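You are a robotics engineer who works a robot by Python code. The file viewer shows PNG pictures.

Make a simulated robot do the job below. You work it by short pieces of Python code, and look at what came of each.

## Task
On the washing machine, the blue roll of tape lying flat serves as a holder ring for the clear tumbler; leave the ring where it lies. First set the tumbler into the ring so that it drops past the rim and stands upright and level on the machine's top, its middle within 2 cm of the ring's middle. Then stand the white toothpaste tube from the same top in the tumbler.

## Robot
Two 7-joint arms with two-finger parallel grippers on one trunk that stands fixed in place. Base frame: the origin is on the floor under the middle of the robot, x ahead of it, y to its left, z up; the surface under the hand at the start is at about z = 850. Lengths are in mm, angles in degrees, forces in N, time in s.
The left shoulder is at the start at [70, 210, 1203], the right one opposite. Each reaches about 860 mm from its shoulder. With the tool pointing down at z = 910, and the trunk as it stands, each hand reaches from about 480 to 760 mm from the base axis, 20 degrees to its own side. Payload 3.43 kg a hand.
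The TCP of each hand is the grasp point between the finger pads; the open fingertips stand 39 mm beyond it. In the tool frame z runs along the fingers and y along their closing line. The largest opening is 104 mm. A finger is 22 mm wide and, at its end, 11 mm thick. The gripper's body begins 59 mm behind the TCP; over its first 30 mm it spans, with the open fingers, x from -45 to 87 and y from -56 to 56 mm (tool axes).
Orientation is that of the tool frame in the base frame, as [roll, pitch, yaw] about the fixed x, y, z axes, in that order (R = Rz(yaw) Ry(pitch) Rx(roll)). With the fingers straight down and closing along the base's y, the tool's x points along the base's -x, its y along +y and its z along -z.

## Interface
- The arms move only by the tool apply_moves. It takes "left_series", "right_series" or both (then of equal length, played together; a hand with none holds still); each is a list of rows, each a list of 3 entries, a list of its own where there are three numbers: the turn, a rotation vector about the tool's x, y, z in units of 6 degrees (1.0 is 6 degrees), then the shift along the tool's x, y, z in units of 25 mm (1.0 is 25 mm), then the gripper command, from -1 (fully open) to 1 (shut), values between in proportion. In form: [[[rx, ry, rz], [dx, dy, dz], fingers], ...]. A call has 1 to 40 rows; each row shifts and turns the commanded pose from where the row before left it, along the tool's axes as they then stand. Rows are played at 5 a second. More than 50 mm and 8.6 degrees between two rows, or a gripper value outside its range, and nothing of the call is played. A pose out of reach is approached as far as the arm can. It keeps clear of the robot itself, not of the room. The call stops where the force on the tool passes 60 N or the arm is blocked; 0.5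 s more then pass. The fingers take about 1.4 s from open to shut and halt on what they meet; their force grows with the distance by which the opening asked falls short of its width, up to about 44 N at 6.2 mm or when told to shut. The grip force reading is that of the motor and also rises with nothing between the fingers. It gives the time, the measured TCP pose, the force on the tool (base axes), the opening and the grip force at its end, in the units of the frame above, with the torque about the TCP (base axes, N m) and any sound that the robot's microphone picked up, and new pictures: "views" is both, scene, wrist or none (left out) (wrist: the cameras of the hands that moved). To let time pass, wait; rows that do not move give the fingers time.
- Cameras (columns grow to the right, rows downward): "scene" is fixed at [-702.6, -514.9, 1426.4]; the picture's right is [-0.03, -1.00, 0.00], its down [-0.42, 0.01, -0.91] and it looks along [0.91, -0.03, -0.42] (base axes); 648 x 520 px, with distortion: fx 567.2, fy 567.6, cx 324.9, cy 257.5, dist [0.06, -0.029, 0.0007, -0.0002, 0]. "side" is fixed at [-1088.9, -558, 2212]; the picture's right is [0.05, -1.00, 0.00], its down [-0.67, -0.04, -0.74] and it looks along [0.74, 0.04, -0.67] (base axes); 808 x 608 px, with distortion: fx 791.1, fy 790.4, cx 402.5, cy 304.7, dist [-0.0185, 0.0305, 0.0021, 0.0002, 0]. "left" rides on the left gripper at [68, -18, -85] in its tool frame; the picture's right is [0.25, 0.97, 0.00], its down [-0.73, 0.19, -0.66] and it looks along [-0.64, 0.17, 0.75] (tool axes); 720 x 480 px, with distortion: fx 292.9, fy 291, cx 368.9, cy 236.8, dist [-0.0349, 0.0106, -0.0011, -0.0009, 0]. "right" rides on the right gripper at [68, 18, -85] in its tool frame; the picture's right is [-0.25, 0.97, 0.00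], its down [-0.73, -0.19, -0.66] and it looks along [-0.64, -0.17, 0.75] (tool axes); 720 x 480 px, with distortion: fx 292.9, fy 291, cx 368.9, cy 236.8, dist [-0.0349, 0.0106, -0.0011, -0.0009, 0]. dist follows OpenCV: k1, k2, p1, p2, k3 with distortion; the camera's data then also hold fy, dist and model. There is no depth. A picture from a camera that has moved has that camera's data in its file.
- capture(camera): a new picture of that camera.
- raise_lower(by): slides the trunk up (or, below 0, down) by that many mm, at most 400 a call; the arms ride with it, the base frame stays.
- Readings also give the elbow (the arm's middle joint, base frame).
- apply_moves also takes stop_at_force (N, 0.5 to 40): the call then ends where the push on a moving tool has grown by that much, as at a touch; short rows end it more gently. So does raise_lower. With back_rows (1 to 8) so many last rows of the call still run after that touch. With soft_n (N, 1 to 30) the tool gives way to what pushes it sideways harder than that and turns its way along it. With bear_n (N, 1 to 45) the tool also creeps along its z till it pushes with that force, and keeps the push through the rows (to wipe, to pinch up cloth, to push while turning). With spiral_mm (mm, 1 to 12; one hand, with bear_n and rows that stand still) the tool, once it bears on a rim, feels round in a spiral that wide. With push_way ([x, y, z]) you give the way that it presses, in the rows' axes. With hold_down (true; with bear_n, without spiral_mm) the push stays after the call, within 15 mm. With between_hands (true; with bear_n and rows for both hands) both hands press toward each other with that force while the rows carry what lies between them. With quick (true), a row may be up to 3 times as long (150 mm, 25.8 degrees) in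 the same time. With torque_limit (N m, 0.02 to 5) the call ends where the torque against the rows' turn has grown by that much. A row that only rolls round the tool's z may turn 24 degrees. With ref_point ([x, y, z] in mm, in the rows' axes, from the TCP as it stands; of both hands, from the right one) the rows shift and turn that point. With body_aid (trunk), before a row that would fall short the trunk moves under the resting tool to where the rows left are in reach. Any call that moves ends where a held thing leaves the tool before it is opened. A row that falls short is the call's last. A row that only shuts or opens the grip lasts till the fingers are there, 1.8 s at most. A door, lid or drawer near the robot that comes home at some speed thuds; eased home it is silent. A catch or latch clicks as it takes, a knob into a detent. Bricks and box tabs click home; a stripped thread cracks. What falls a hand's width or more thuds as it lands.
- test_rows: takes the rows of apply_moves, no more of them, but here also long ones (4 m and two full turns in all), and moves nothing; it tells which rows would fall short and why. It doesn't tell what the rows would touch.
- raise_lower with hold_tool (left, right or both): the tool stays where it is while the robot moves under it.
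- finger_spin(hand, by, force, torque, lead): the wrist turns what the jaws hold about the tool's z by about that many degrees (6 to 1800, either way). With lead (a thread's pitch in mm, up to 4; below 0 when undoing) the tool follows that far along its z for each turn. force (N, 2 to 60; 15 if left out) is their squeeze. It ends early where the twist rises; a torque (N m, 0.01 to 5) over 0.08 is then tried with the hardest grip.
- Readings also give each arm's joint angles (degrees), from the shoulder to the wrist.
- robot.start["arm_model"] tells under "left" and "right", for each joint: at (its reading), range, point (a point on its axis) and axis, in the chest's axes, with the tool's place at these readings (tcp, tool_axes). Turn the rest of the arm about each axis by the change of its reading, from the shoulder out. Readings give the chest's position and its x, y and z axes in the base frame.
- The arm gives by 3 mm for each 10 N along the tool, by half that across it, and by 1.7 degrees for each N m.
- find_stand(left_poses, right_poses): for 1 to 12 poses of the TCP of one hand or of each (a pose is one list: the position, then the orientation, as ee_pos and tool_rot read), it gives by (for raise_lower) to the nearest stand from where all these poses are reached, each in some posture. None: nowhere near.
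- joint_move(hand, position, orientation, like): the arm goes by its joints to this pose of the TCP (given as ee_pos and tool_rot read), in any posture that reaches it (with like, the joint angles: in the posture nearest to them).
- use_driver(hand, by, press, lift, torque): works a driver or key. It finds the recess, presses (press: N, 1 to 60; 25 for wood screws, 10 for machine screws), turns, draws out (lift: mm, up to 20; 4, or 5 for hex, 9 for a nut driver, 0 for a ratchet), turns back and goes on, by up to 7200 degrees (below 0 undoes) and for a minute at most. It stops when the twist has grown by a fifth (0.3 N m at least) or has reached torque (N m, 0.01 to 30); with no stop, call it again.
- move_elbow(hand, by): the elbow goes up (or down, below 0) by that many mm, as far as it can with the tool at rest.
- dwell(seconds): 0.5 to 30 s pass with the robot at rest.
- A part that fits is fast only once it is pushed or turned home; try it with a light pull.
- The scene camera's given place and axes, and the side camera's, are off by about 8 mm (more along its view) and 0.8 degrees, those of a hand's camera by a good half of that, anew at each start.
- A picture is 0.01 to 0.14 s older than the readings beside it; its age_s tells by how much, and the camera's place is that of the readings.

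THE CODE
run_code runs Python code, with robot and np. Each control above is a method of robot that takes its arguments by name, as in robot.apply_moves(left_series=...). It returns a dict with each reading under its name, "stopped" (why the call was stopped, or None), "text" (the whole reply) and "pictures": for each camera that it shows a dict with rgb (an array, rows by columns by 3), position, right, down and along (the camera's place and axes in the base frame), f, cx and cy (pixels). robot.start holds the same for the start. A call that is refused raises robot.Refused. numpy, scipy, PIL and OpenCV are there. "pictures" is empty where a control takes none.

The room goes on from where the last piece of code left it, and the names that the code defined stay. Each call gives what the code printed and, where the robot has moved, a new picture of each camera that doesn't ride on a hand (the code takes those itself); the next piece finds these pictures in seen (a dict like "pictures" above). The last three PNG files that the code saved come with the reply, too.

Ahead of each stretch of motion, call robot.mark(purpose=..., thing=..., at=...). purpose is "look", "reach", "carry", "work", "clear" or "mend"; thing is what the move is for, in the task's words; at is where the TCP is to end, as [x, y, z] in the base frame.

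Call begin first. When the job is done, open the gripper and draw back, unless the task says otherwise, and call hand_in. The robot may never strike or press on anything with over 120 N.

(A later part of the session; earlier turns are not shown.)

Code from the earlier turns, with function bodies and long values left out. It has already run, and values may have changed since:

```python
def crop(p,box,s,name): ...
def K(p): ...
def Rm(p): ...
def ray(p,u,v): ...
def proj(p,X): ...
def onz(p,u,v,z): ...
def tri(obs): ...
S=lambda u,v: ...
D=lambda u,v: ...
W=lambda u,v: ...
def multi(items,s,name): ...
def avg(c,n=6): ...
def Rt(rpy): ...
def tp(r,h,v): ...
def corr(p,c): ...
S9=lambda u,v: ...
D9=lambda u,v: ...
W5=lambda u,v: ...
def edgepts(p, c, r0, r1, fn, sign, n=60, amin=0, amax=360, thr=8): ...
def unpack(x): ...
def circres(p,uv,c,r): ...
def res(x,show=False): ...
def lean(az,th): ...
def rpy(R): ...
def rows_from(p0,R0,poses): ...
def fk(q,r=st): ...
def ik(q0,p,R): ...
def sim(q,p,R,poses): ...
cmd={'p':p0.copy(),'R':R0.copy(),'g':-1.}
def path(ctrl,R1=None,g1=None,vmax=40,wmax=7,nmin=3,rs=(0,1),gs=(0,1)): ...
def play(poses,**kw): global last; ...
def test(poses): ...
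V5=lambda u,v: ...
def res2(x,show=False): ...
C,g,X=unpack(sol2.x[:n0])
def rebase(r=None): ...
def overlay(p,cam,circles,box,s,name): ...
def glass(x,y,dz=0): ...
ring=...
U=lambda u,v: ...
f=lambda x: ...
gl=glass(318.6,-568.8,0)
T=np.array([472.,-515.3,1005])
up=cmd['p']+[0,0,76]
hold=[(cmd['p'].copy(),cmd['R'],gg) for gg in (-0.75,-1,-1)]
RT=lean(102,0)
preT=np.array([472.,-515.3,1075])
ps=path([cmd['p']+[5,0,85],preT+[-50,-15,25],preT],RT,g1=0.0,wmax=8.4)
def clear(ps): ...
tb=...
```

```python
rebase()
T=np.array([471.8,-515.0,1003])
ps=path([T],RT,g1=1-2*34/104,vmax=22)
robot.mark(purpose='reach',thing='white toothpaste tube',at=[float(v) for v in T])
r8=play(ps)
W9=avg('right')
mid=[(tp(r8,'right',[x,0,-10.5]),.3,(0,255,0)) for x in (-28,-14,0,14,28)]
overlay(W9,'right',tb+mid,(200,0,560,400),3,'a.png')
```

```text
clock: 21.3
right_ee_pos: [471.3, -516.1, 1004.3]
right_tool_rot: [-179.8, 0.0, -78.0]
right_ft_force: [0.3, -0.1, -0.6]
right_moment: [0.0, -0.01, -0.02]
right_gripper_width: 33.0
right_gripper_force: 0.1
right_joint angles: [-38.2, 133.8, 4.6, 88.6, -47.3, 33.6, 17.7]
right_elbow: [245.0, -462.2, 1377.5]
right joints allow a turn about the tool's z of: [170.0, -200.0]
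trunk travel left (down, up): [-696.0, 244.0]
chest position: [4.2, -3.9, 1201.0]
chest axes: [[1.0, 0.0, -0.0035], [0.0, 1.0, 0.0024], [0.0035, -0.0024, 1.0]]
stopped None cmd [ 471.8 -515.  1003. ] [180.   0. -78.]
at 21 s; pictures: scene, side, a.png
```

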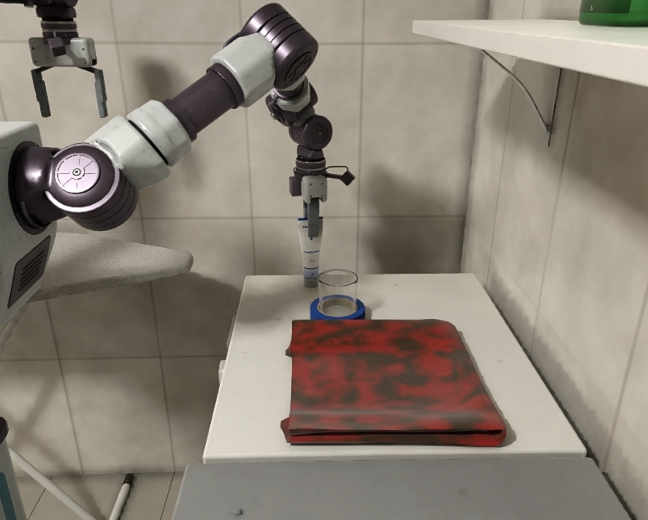

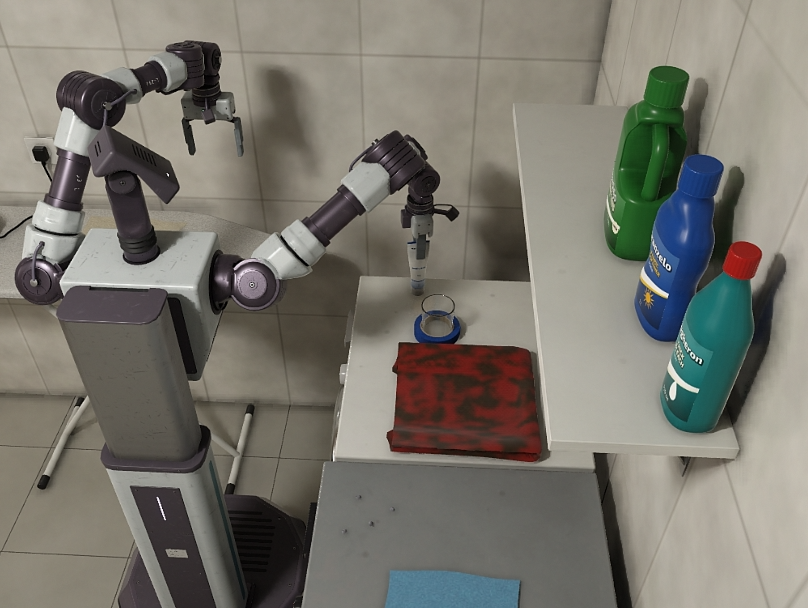

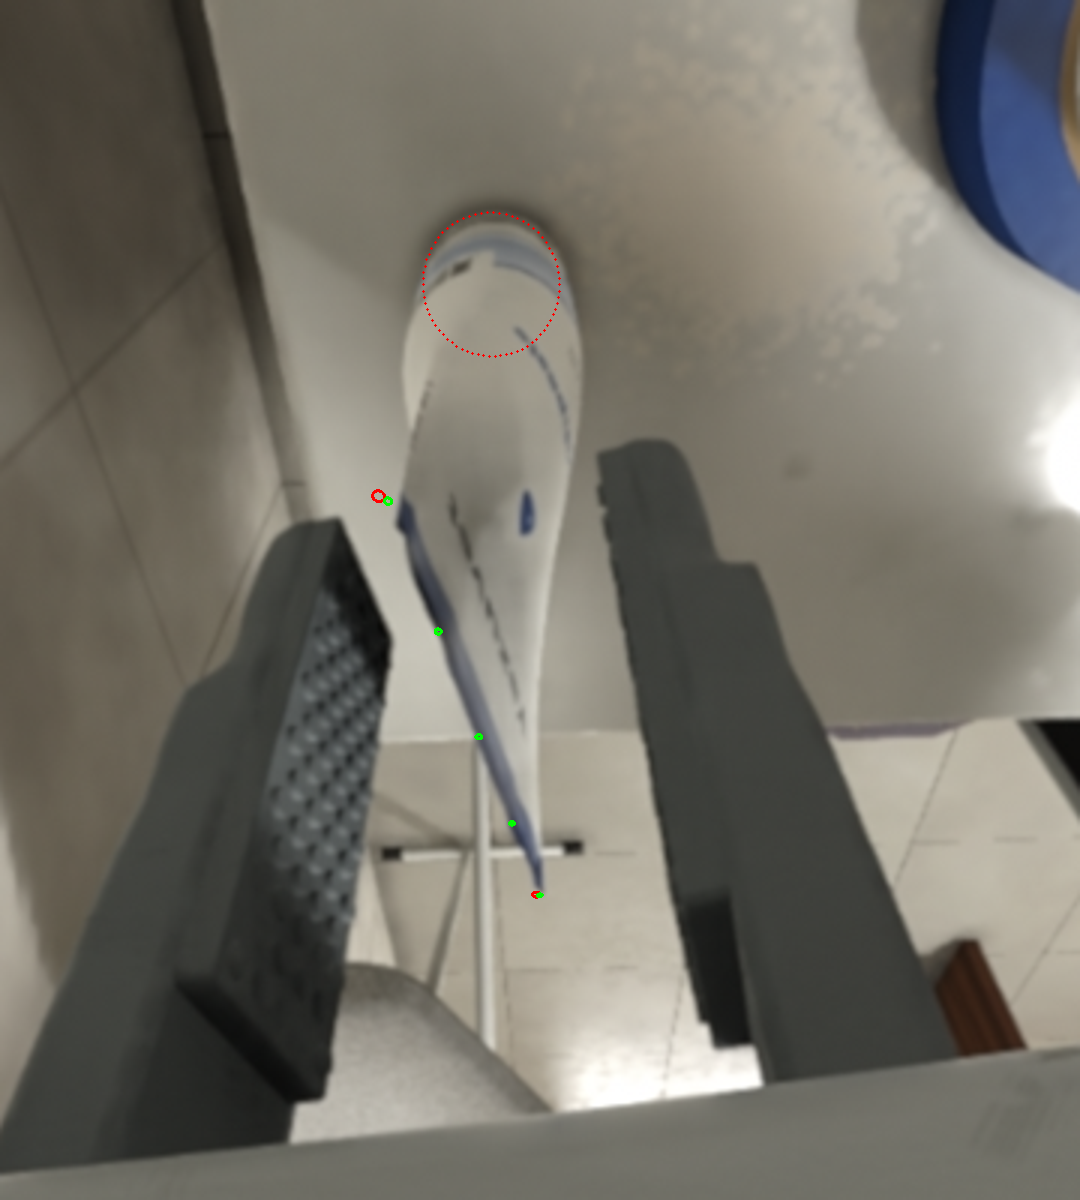

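```python
gq=1-2*9.5/104
r9=play([(cmd['p'],cmd['R'],gq)]*3)
W10=avg('right')
overlay(W10,'right',tb+mid,(200,0,560,400),3,'a.png')
```

```text
clock: 22.7
right_ee_pos: [470.8, -515.6, 1005.6]
right_tool_rot: [-179.8, 0.0, -77.9]
right_ft_force: [-0.5, -0.2, -0.9]
right_mean force: [-0.08, 0.19, 0.03]
right_moment: [-0.01, 0.02, 0.01]
right_gripper_width: 11.6
right_gripper_force: 18.2
right_joint angles: [-38.3, 134.0, 4.7, 88.8, -47.4, 33.6, 17.9]
right_elbow: [247.3, -465.3, 1376.5]
right joints allow a turn about the tool's z of: [170.0, -200.0]
trunk travel left (down, up): [-696.0, 244.0]
chest position: [4.5, -4.0, 1201.0]
chest axes: [[1.0, 0.0, -0.0038], [0.0, 1.0, 0.0025], [0.0038, -0.0025, 1.0]]
stopped None cmd [ 471.8 -515.  1003. ] [180.   0. -78.]
at 23 s; pictures: scene, side, a.png
```

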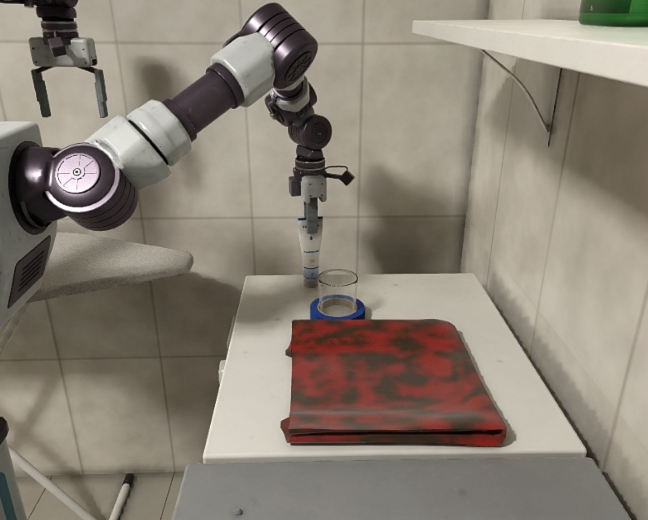

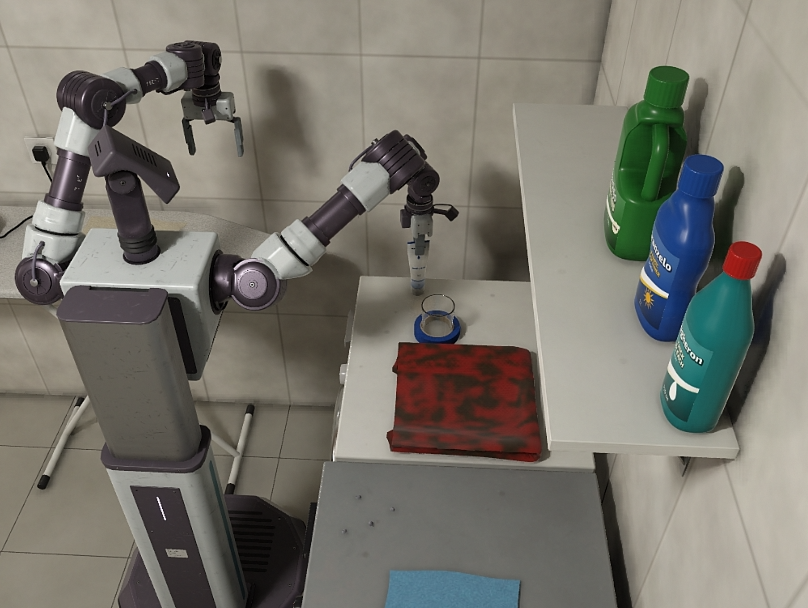

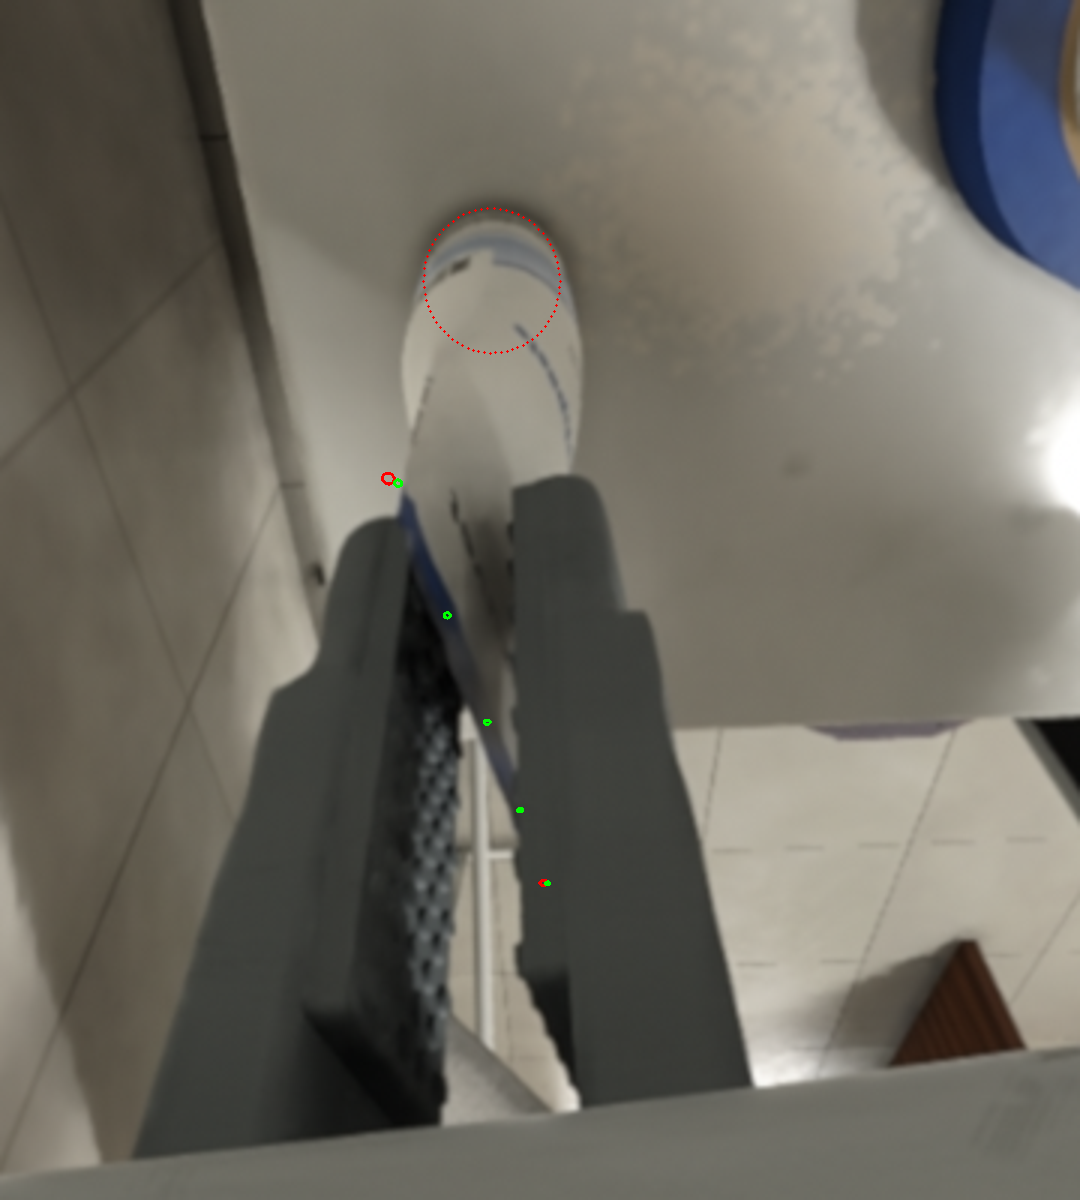

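```python
rebase()
B=np.array([318.4,-569.2,1118.])
ps=path([cmd['p']+[0,0,140],B+[55,19,32],B],RT,vmax=28)
print([(round(np.linalg.norm(p[0][:2]-B[:2])),round(p[0][2]-1005)) for p in ps])
if test(ps):
    robot.mark(purpose='carry',thing='white toothpaste tube',at=[318.4,-569.2,1013.])
    r10=play(ps)
    W11=avg('right');S11=avg('scene');D11=avg('side')
    d=np.array(r10['right_ee_pos'])-r9['right_ee_pos']
    tb2=[(np.array(c)+d,r,(0,255,255)) for c,r,_ in tb]
    overlay(W11,'right',gl+ring+tb2,(200,0,560,400),3,'a.png')
    overlay(S11,'scene',gl+ring+tb2,(280,130,395,330),6,'b.png')
    overlay(D11,'side',gl+ring+tb2,(380,175,495,355),6,'c.png')
```

```text
[(161, 8), (161, 23), (157, 47), (149, 72), (137, 94), (118, 112), (95, 124), (70, 129), (44, 128), (21, 122), (6, 116), (0, 113)]
12 every row is in reach
clock: 25.5
right_ee_pos: [320.2, -569.3, 1116.4]
right_tool_rot: [-179.7, 0.0, -77.9]
right_ft_force: [0.1, 0.0, -1.4]
right_moment: [0.0, -0.01, 0.02]
right_gripper_width: 11.6
right_gripper_force: 18.9
right_joint angles: [2.4, 131.4, -18.2, 100.8, -66.2, 37.5, -0.6]
right_elbow: [89.4, -480.6, 1429.8]
right joints allow a turn about the tool's z of: [170.0, -180.0]
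trunk travel left (down, up): [-696.0, 244.0]
chest position: [3.6, -4.3, 1202.4]
chest axes: [[1.0, 0.0001, -0.003], [0.0, 1.0, 0.0028], [0.003, -0.0028, 1.0]]
stopped None cmd [ 318.4 -569.2 1118. ] [180.   0. -78.]
at 26 s; pictures: scene, side, a.png, b.png, c.png
```

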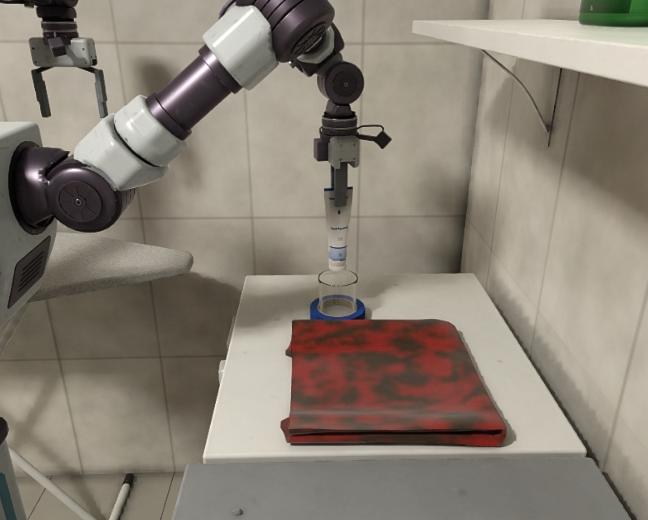

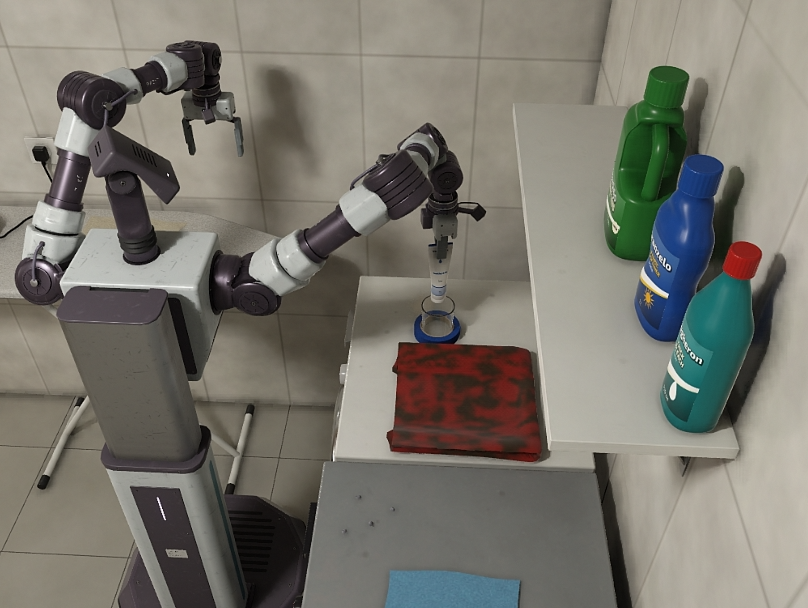

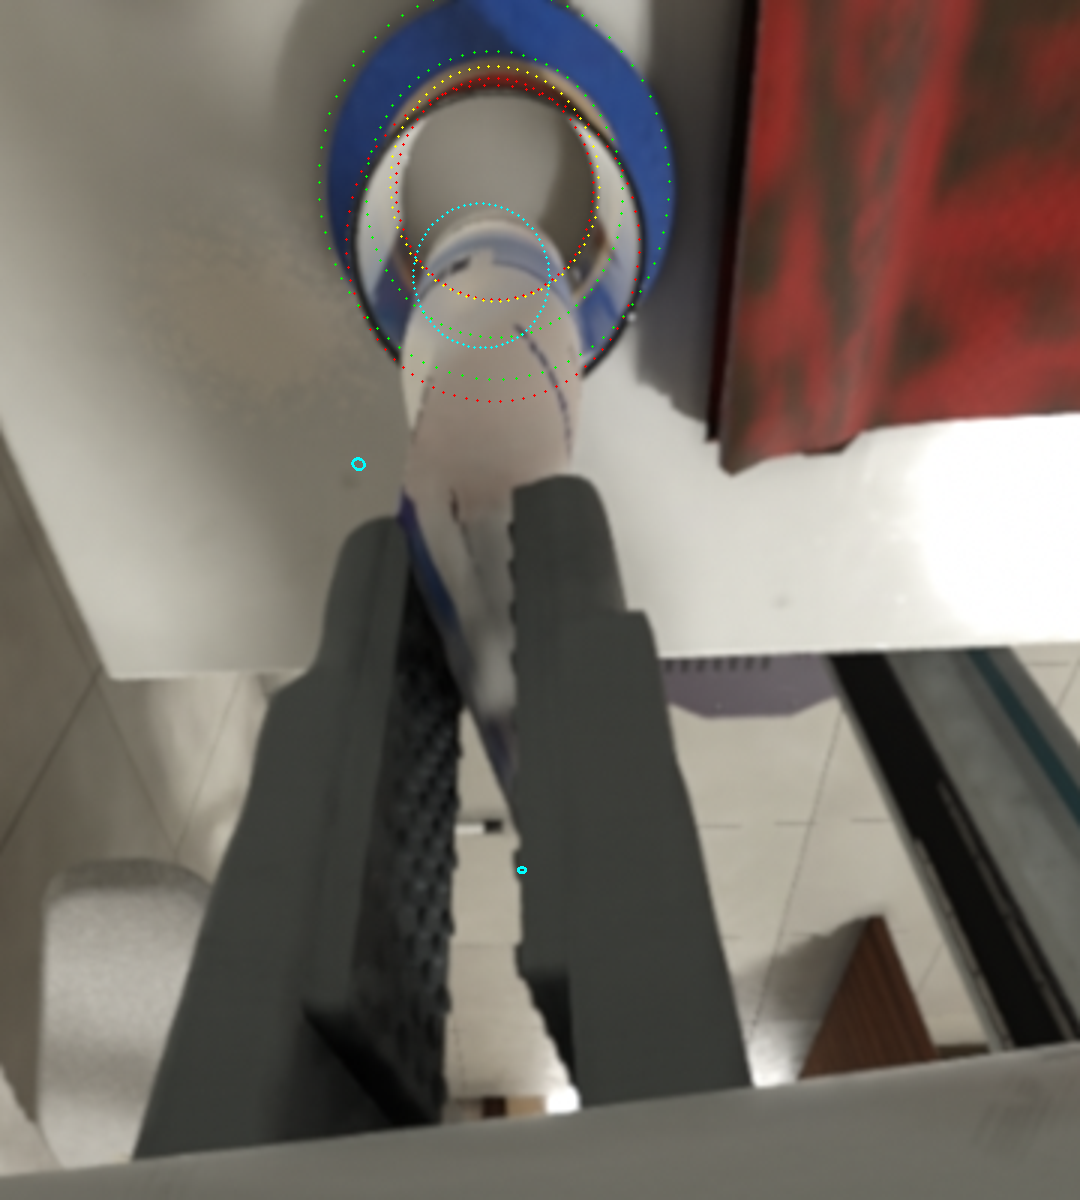

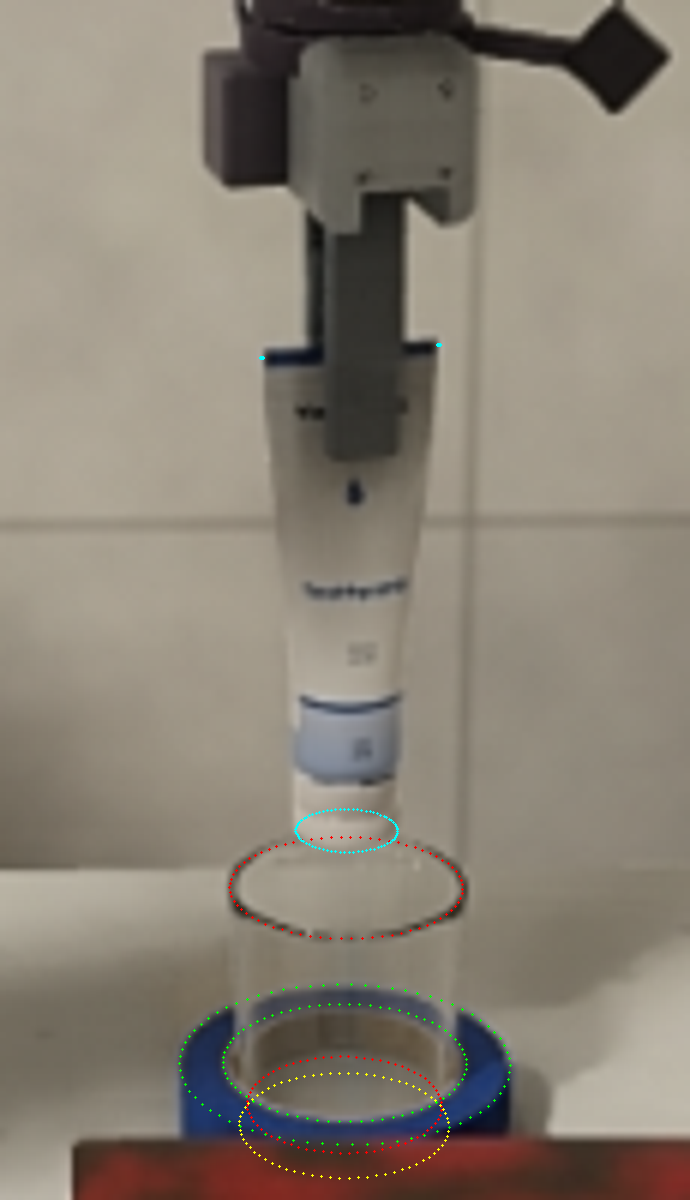

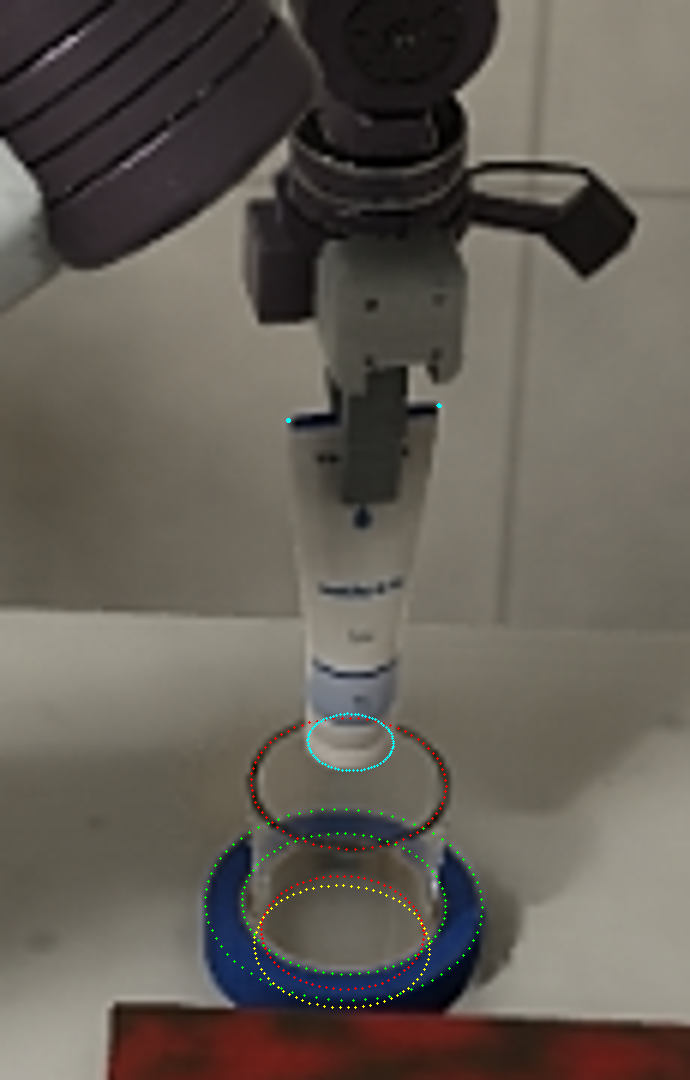

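```python
robot.mark(purpose='carry',thing='white toothpaste tube',at=[318.,-569.,1013.])
ps=path([[317.6,-569.0,1028]],RT,vmax=22)
play(ps)
b=cmd['p'].copy()
ps=[(np.array([b[0],b[1],z]),cmd['R'],cmd['g']) for z in np.r_[1025,1022,np.arange(1020,1005,-1.5)]]
r11=play(ps,stop_at_force=3)
W12=avg('right');S12=avg('scene');D12=avg('side')
d=np.array(r11['right_ee_pos'])-r9['right_ee_pos']
tb2=[(np.array(c)+d,r,(0,255,255)) for c,r,_ in tb]
overlay(W12,'right',gl+ring+tb2,(200,0,560,400),3,'a.png')
overlay(S12,'scene',gl+ring+tb2,(280,190,395,330),8,'b.png')
overlay(D12,'side',gl+ring+tb2,(380,215,495,355),8,'c.png')
```

```text
clock: 27.1
right_ee_pos: [318.2, -568.3, 1026.6]
right_tool_rot: [-179.8, 0.1, -77.9]
right_ft_force: [-0.2, -0.1, -1.9]
right_moment: [-0.01, 0.02, 0.0]
right_gripper_width: 11.6
right_gripper_force: 18.7
right_joint angles: [0.8, 121.7, -21.2, 105.7, -61.7, 25.0, 3.9]
right_elbow: [98.3, -516.4, 1380.0]
right joints allow a turn about the tool's z of: [170.0, -190.0]
trunk travel left (down, up): [-696.0, 244.0]
chest position: [3.6, -4.7, 1202.4]
chest axes: [[1.0, 0.0, -0.003], [0.0, 1.0, 0.0031], [0.003, -0.0031, 1.0]]
stopped None cmd [ 317.6 -569.  1028. ] [180.   0. -78.]
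clock: 29.1
right_ee_pos: [318.2, -569.0, 1016.4]
right_tool_rot: [-179.8, 0.1, -77.9]
right_ft_force: [-0.1, 0.5, 1.0]
right_moment: [0.01, -0.03, -0.02]
right_gripper_width: 11.6
right_gripper_force: 18.7
right_joint angles: [0.1, 120.6, -21.4, 105.6, -61.1, 23.7, 4.0]
right_elbow: [97.4, -519.8, 1371.3]
right joints allow a turn about the tool's z of: [170.0, -190.0]
trunk travel left (down, up): [-696.0, 244.0]
chest position: [3.4, -4.1, 1202.4]
chest axes: [[1.0, 0.0, -0.0029], [0.0, 1.0, 0.0026], [0.0029, -0.0026, 1.0]]
stopped in row 7 (right hand): the force on the tool changed by as much as was asked; the commanded pose now lies on the row's line, as far along as the tool got
stopped stopped in row 7 (right hand): the force on the tool changed by as much as was asked; the commanded pose now lies on the row's line, as far along as the tool got cmd [ 317.6 -569.  1006.5] [180.   0. -78.]
at 29 s; pictures: scene, side, a.png, b.png, c.png
```

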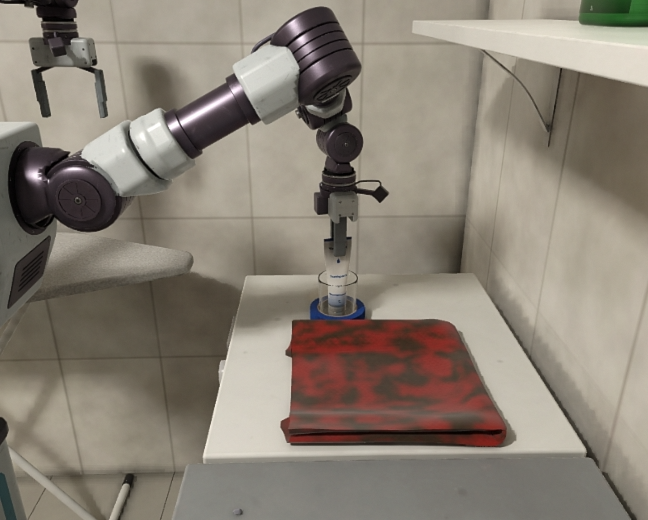

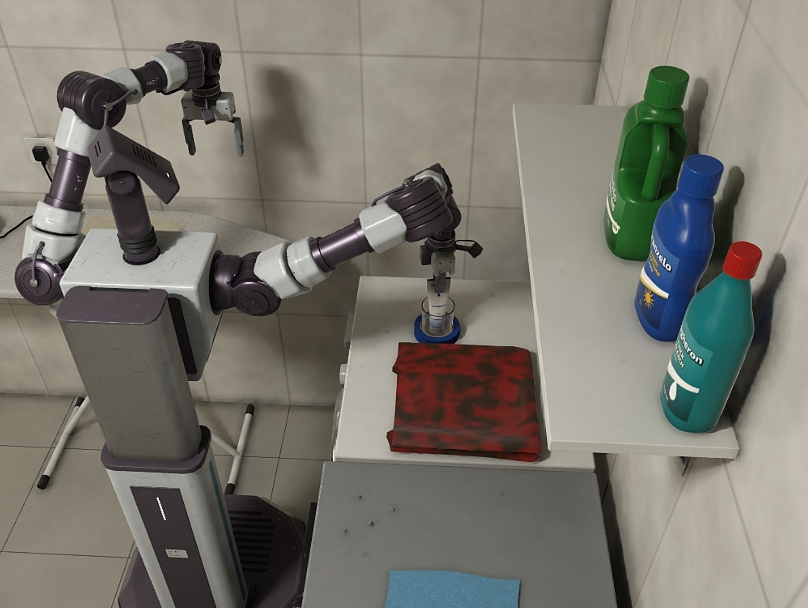

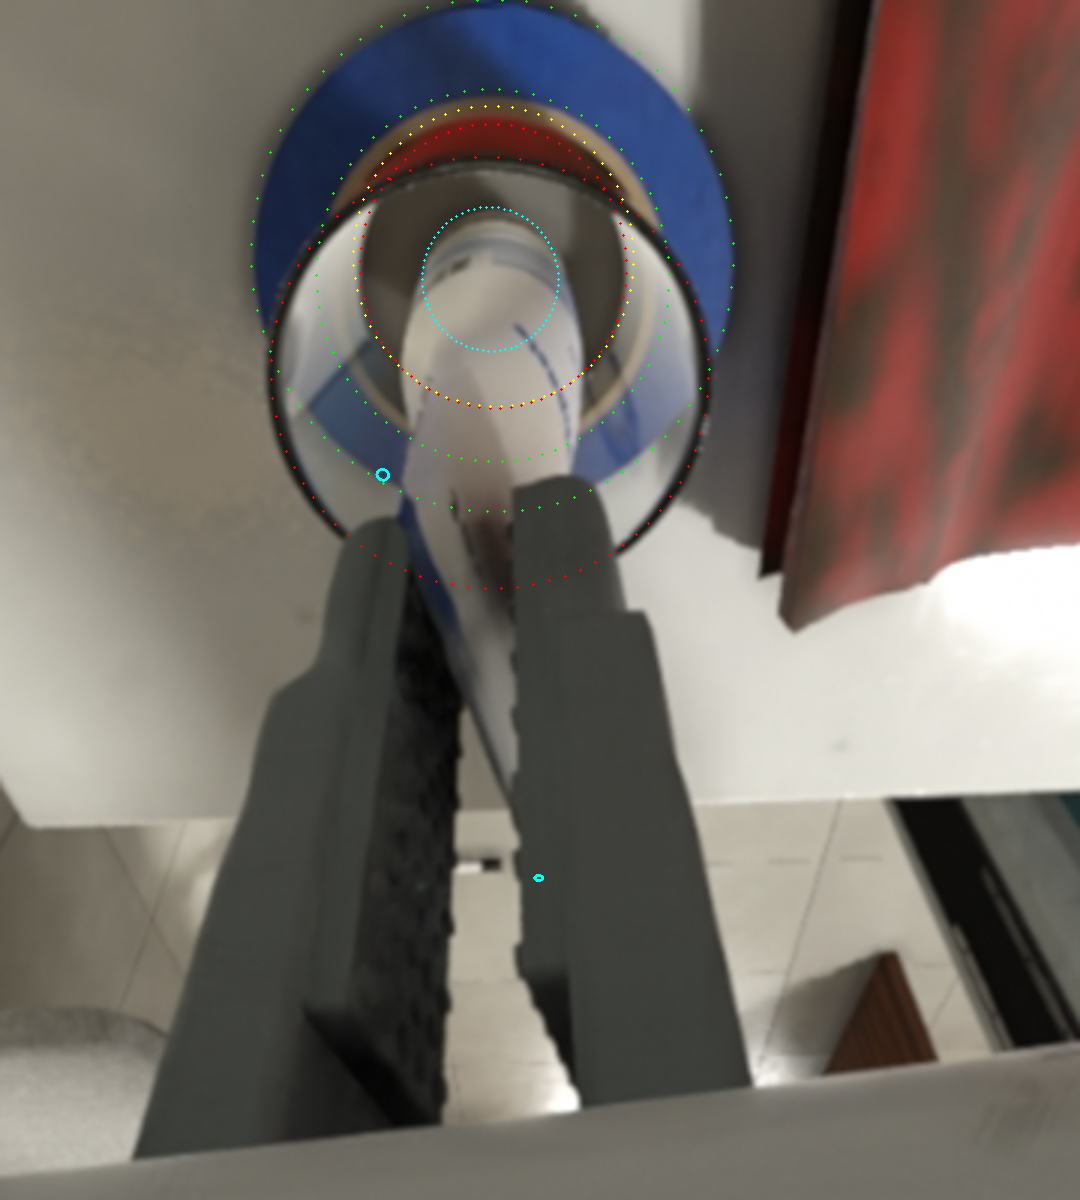

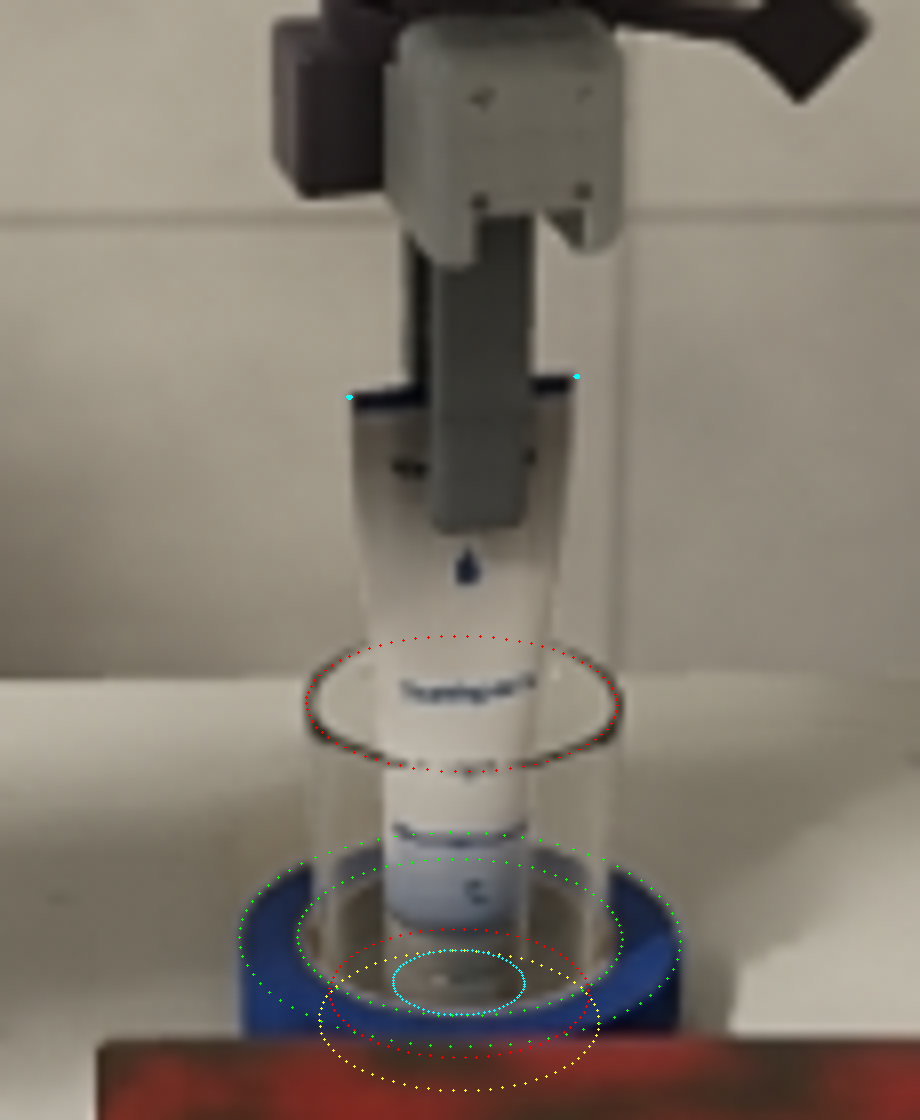

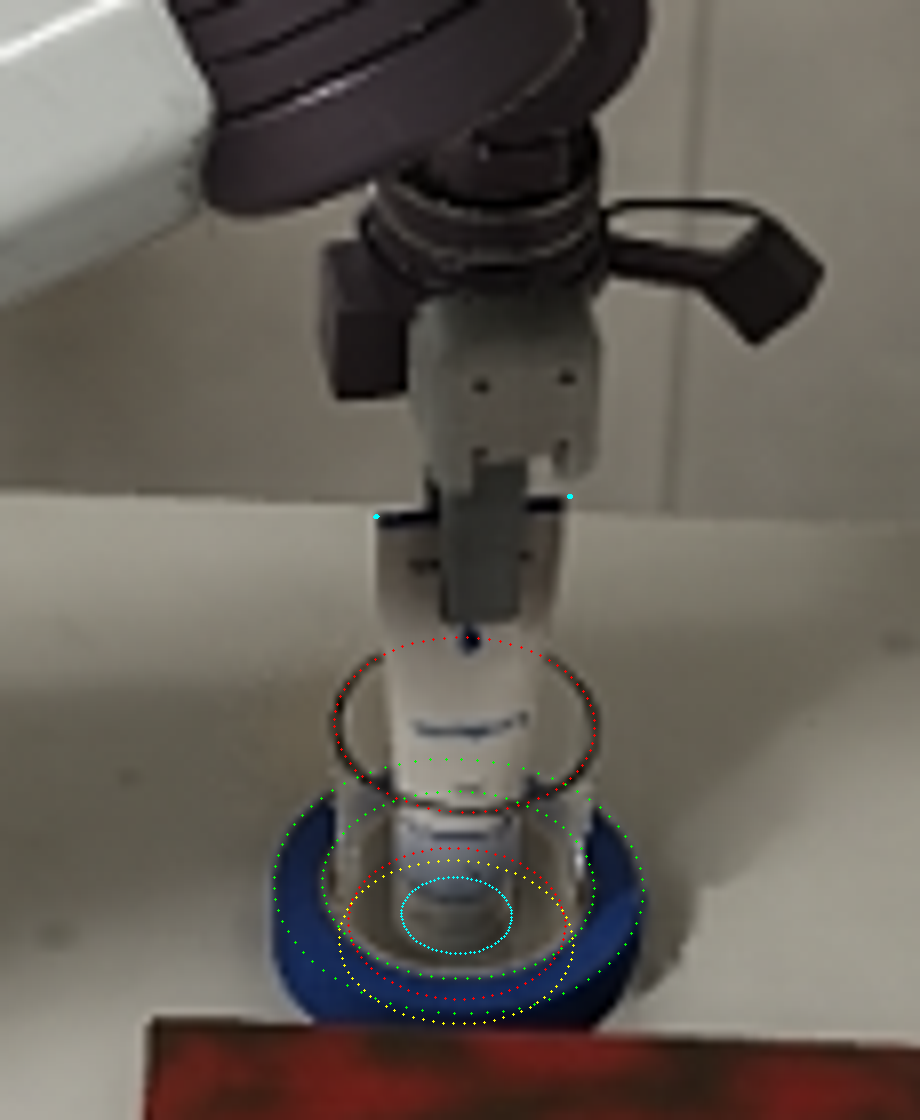

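```python
rebase()
hold=[(cmd['p'].copy(),cmd['R'],gg) for gg in (0.65,0.4,0.1)]
cmd['g']=0.1
E=np.array([325,-535,1180.])
ps=hold+path([cmd['p']+[0,0,110],E],g1=-1.,vmax=34,gs=(0,.5))
if test(ps):
    robot.mark(purpose='clear',thing='white toothpaste tube',at=[float(v) for v in E])
    r12=play(ps)
    W13=avg('right');S13=avg('scene');D13=avg('side')
    overlay(W13,'right',gl+ring+tb2,(200,0,560,300),3,'a.png')
    overlay(S13,'scene',gl+ring+tb2,(280,190,395,330),8,'b.png')
    overlay(D13,'side',gl+ring+tb2,(380,215,495,355),8,'c.png')
```

```text
10 every row is in reach
clock: 32.2
right_ee_pos: [324.4, -534.6, 1179.0]
right_tool_rot: [179.7, 0.0, -78.0]
right_ft_force: [-0.2, -0.3, 0.7]
right_moment: [0.0, -0.02, 0.04]
right_gripper_width: 104.1
right_gripper_force: 0.0
right_joint angles: [2.1, 138.6, -12.0, 100.4, -70.4, 45.8, 0.3]
right_elbow: [90.9, -448.6, 1465.0]
right joints allow a turn about the tool's z of: [170.0, -170.0]
trunk travel left (down, up): [-696.0, 244.0]
chest position: [3.5, -4.0, 1202.4]
chest axes: [[1.0, 0.0, -0.0029], [0.0, 1.0, 0.0025], [0.0029, -0.0025, 1.0]]
stopped None cmd [ 325. -535. 1180.] [-179.8    0.1  -77.9]
at 32 s; pictures: scene, side, a.png, b.png, c.png
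```

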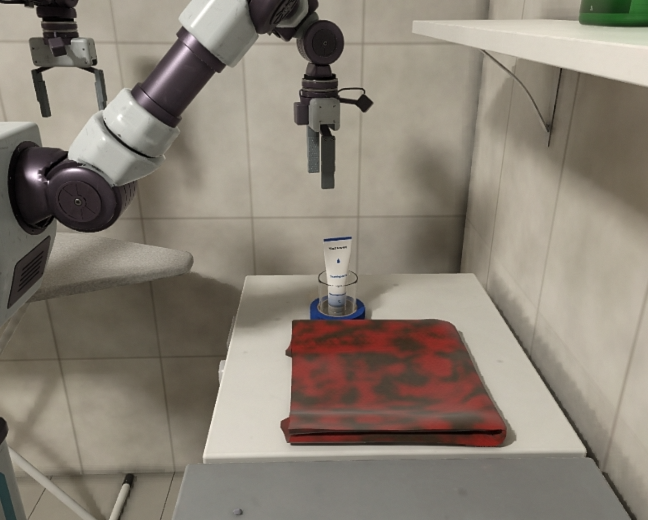

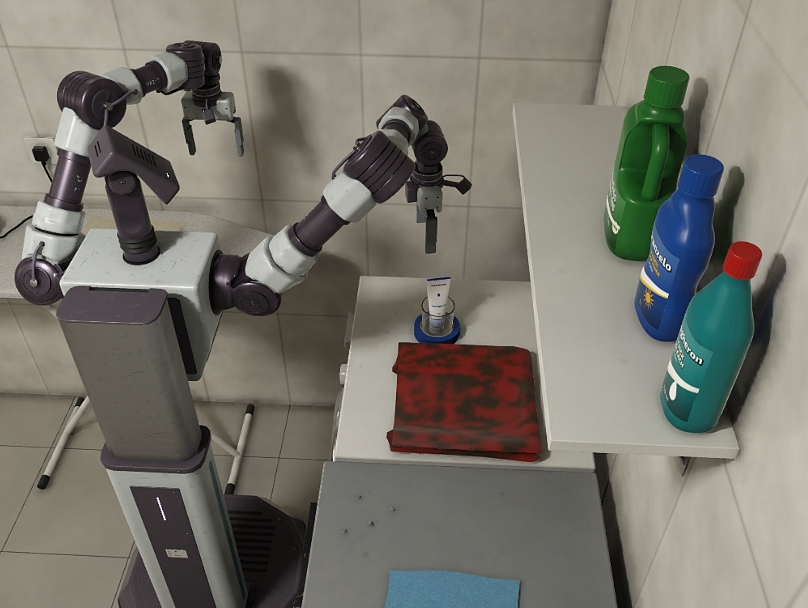

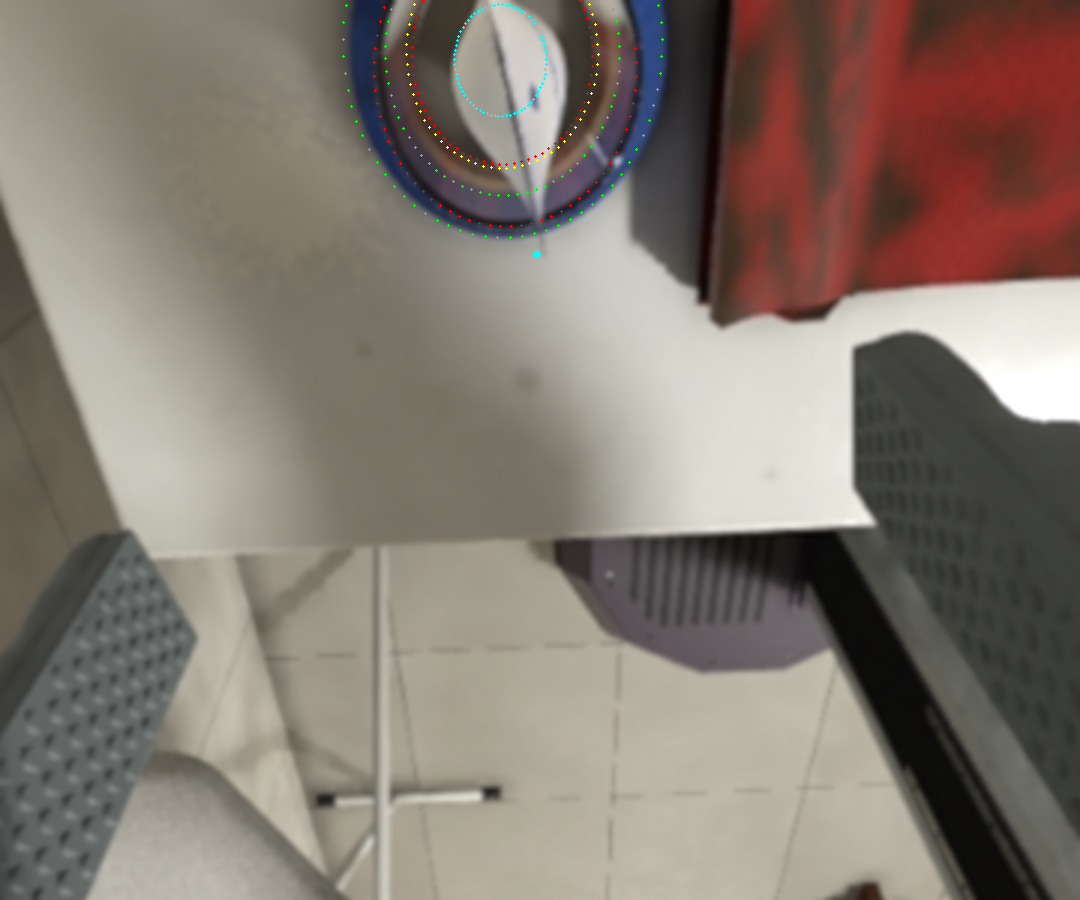

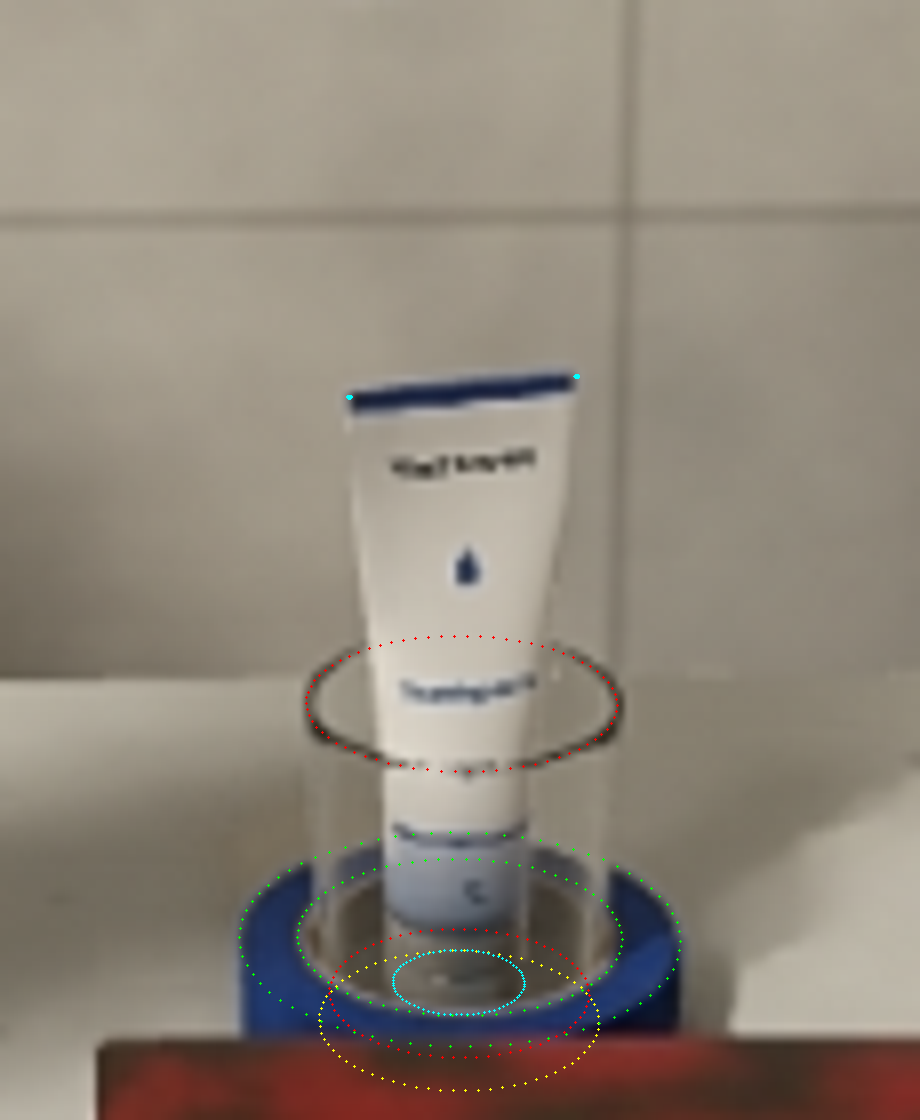

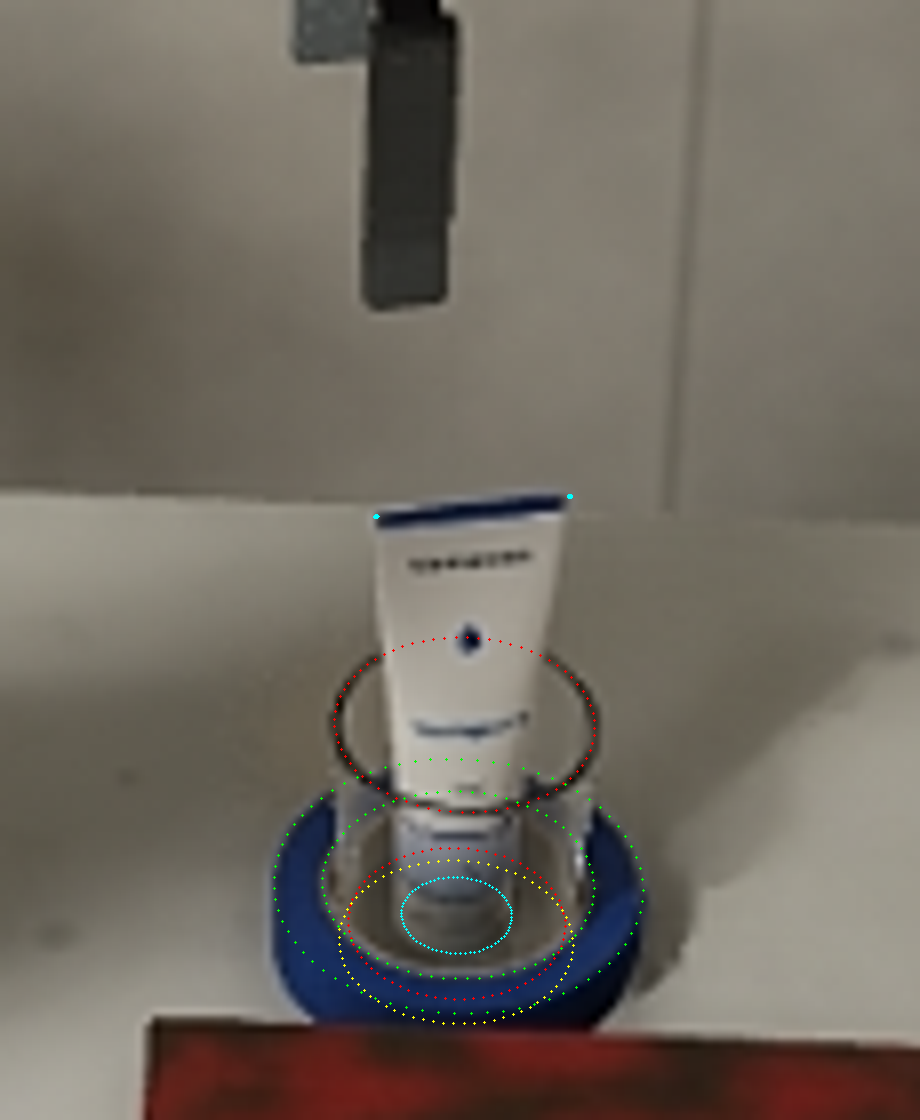

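Request:
hand_in()

```text
Handed in.
```

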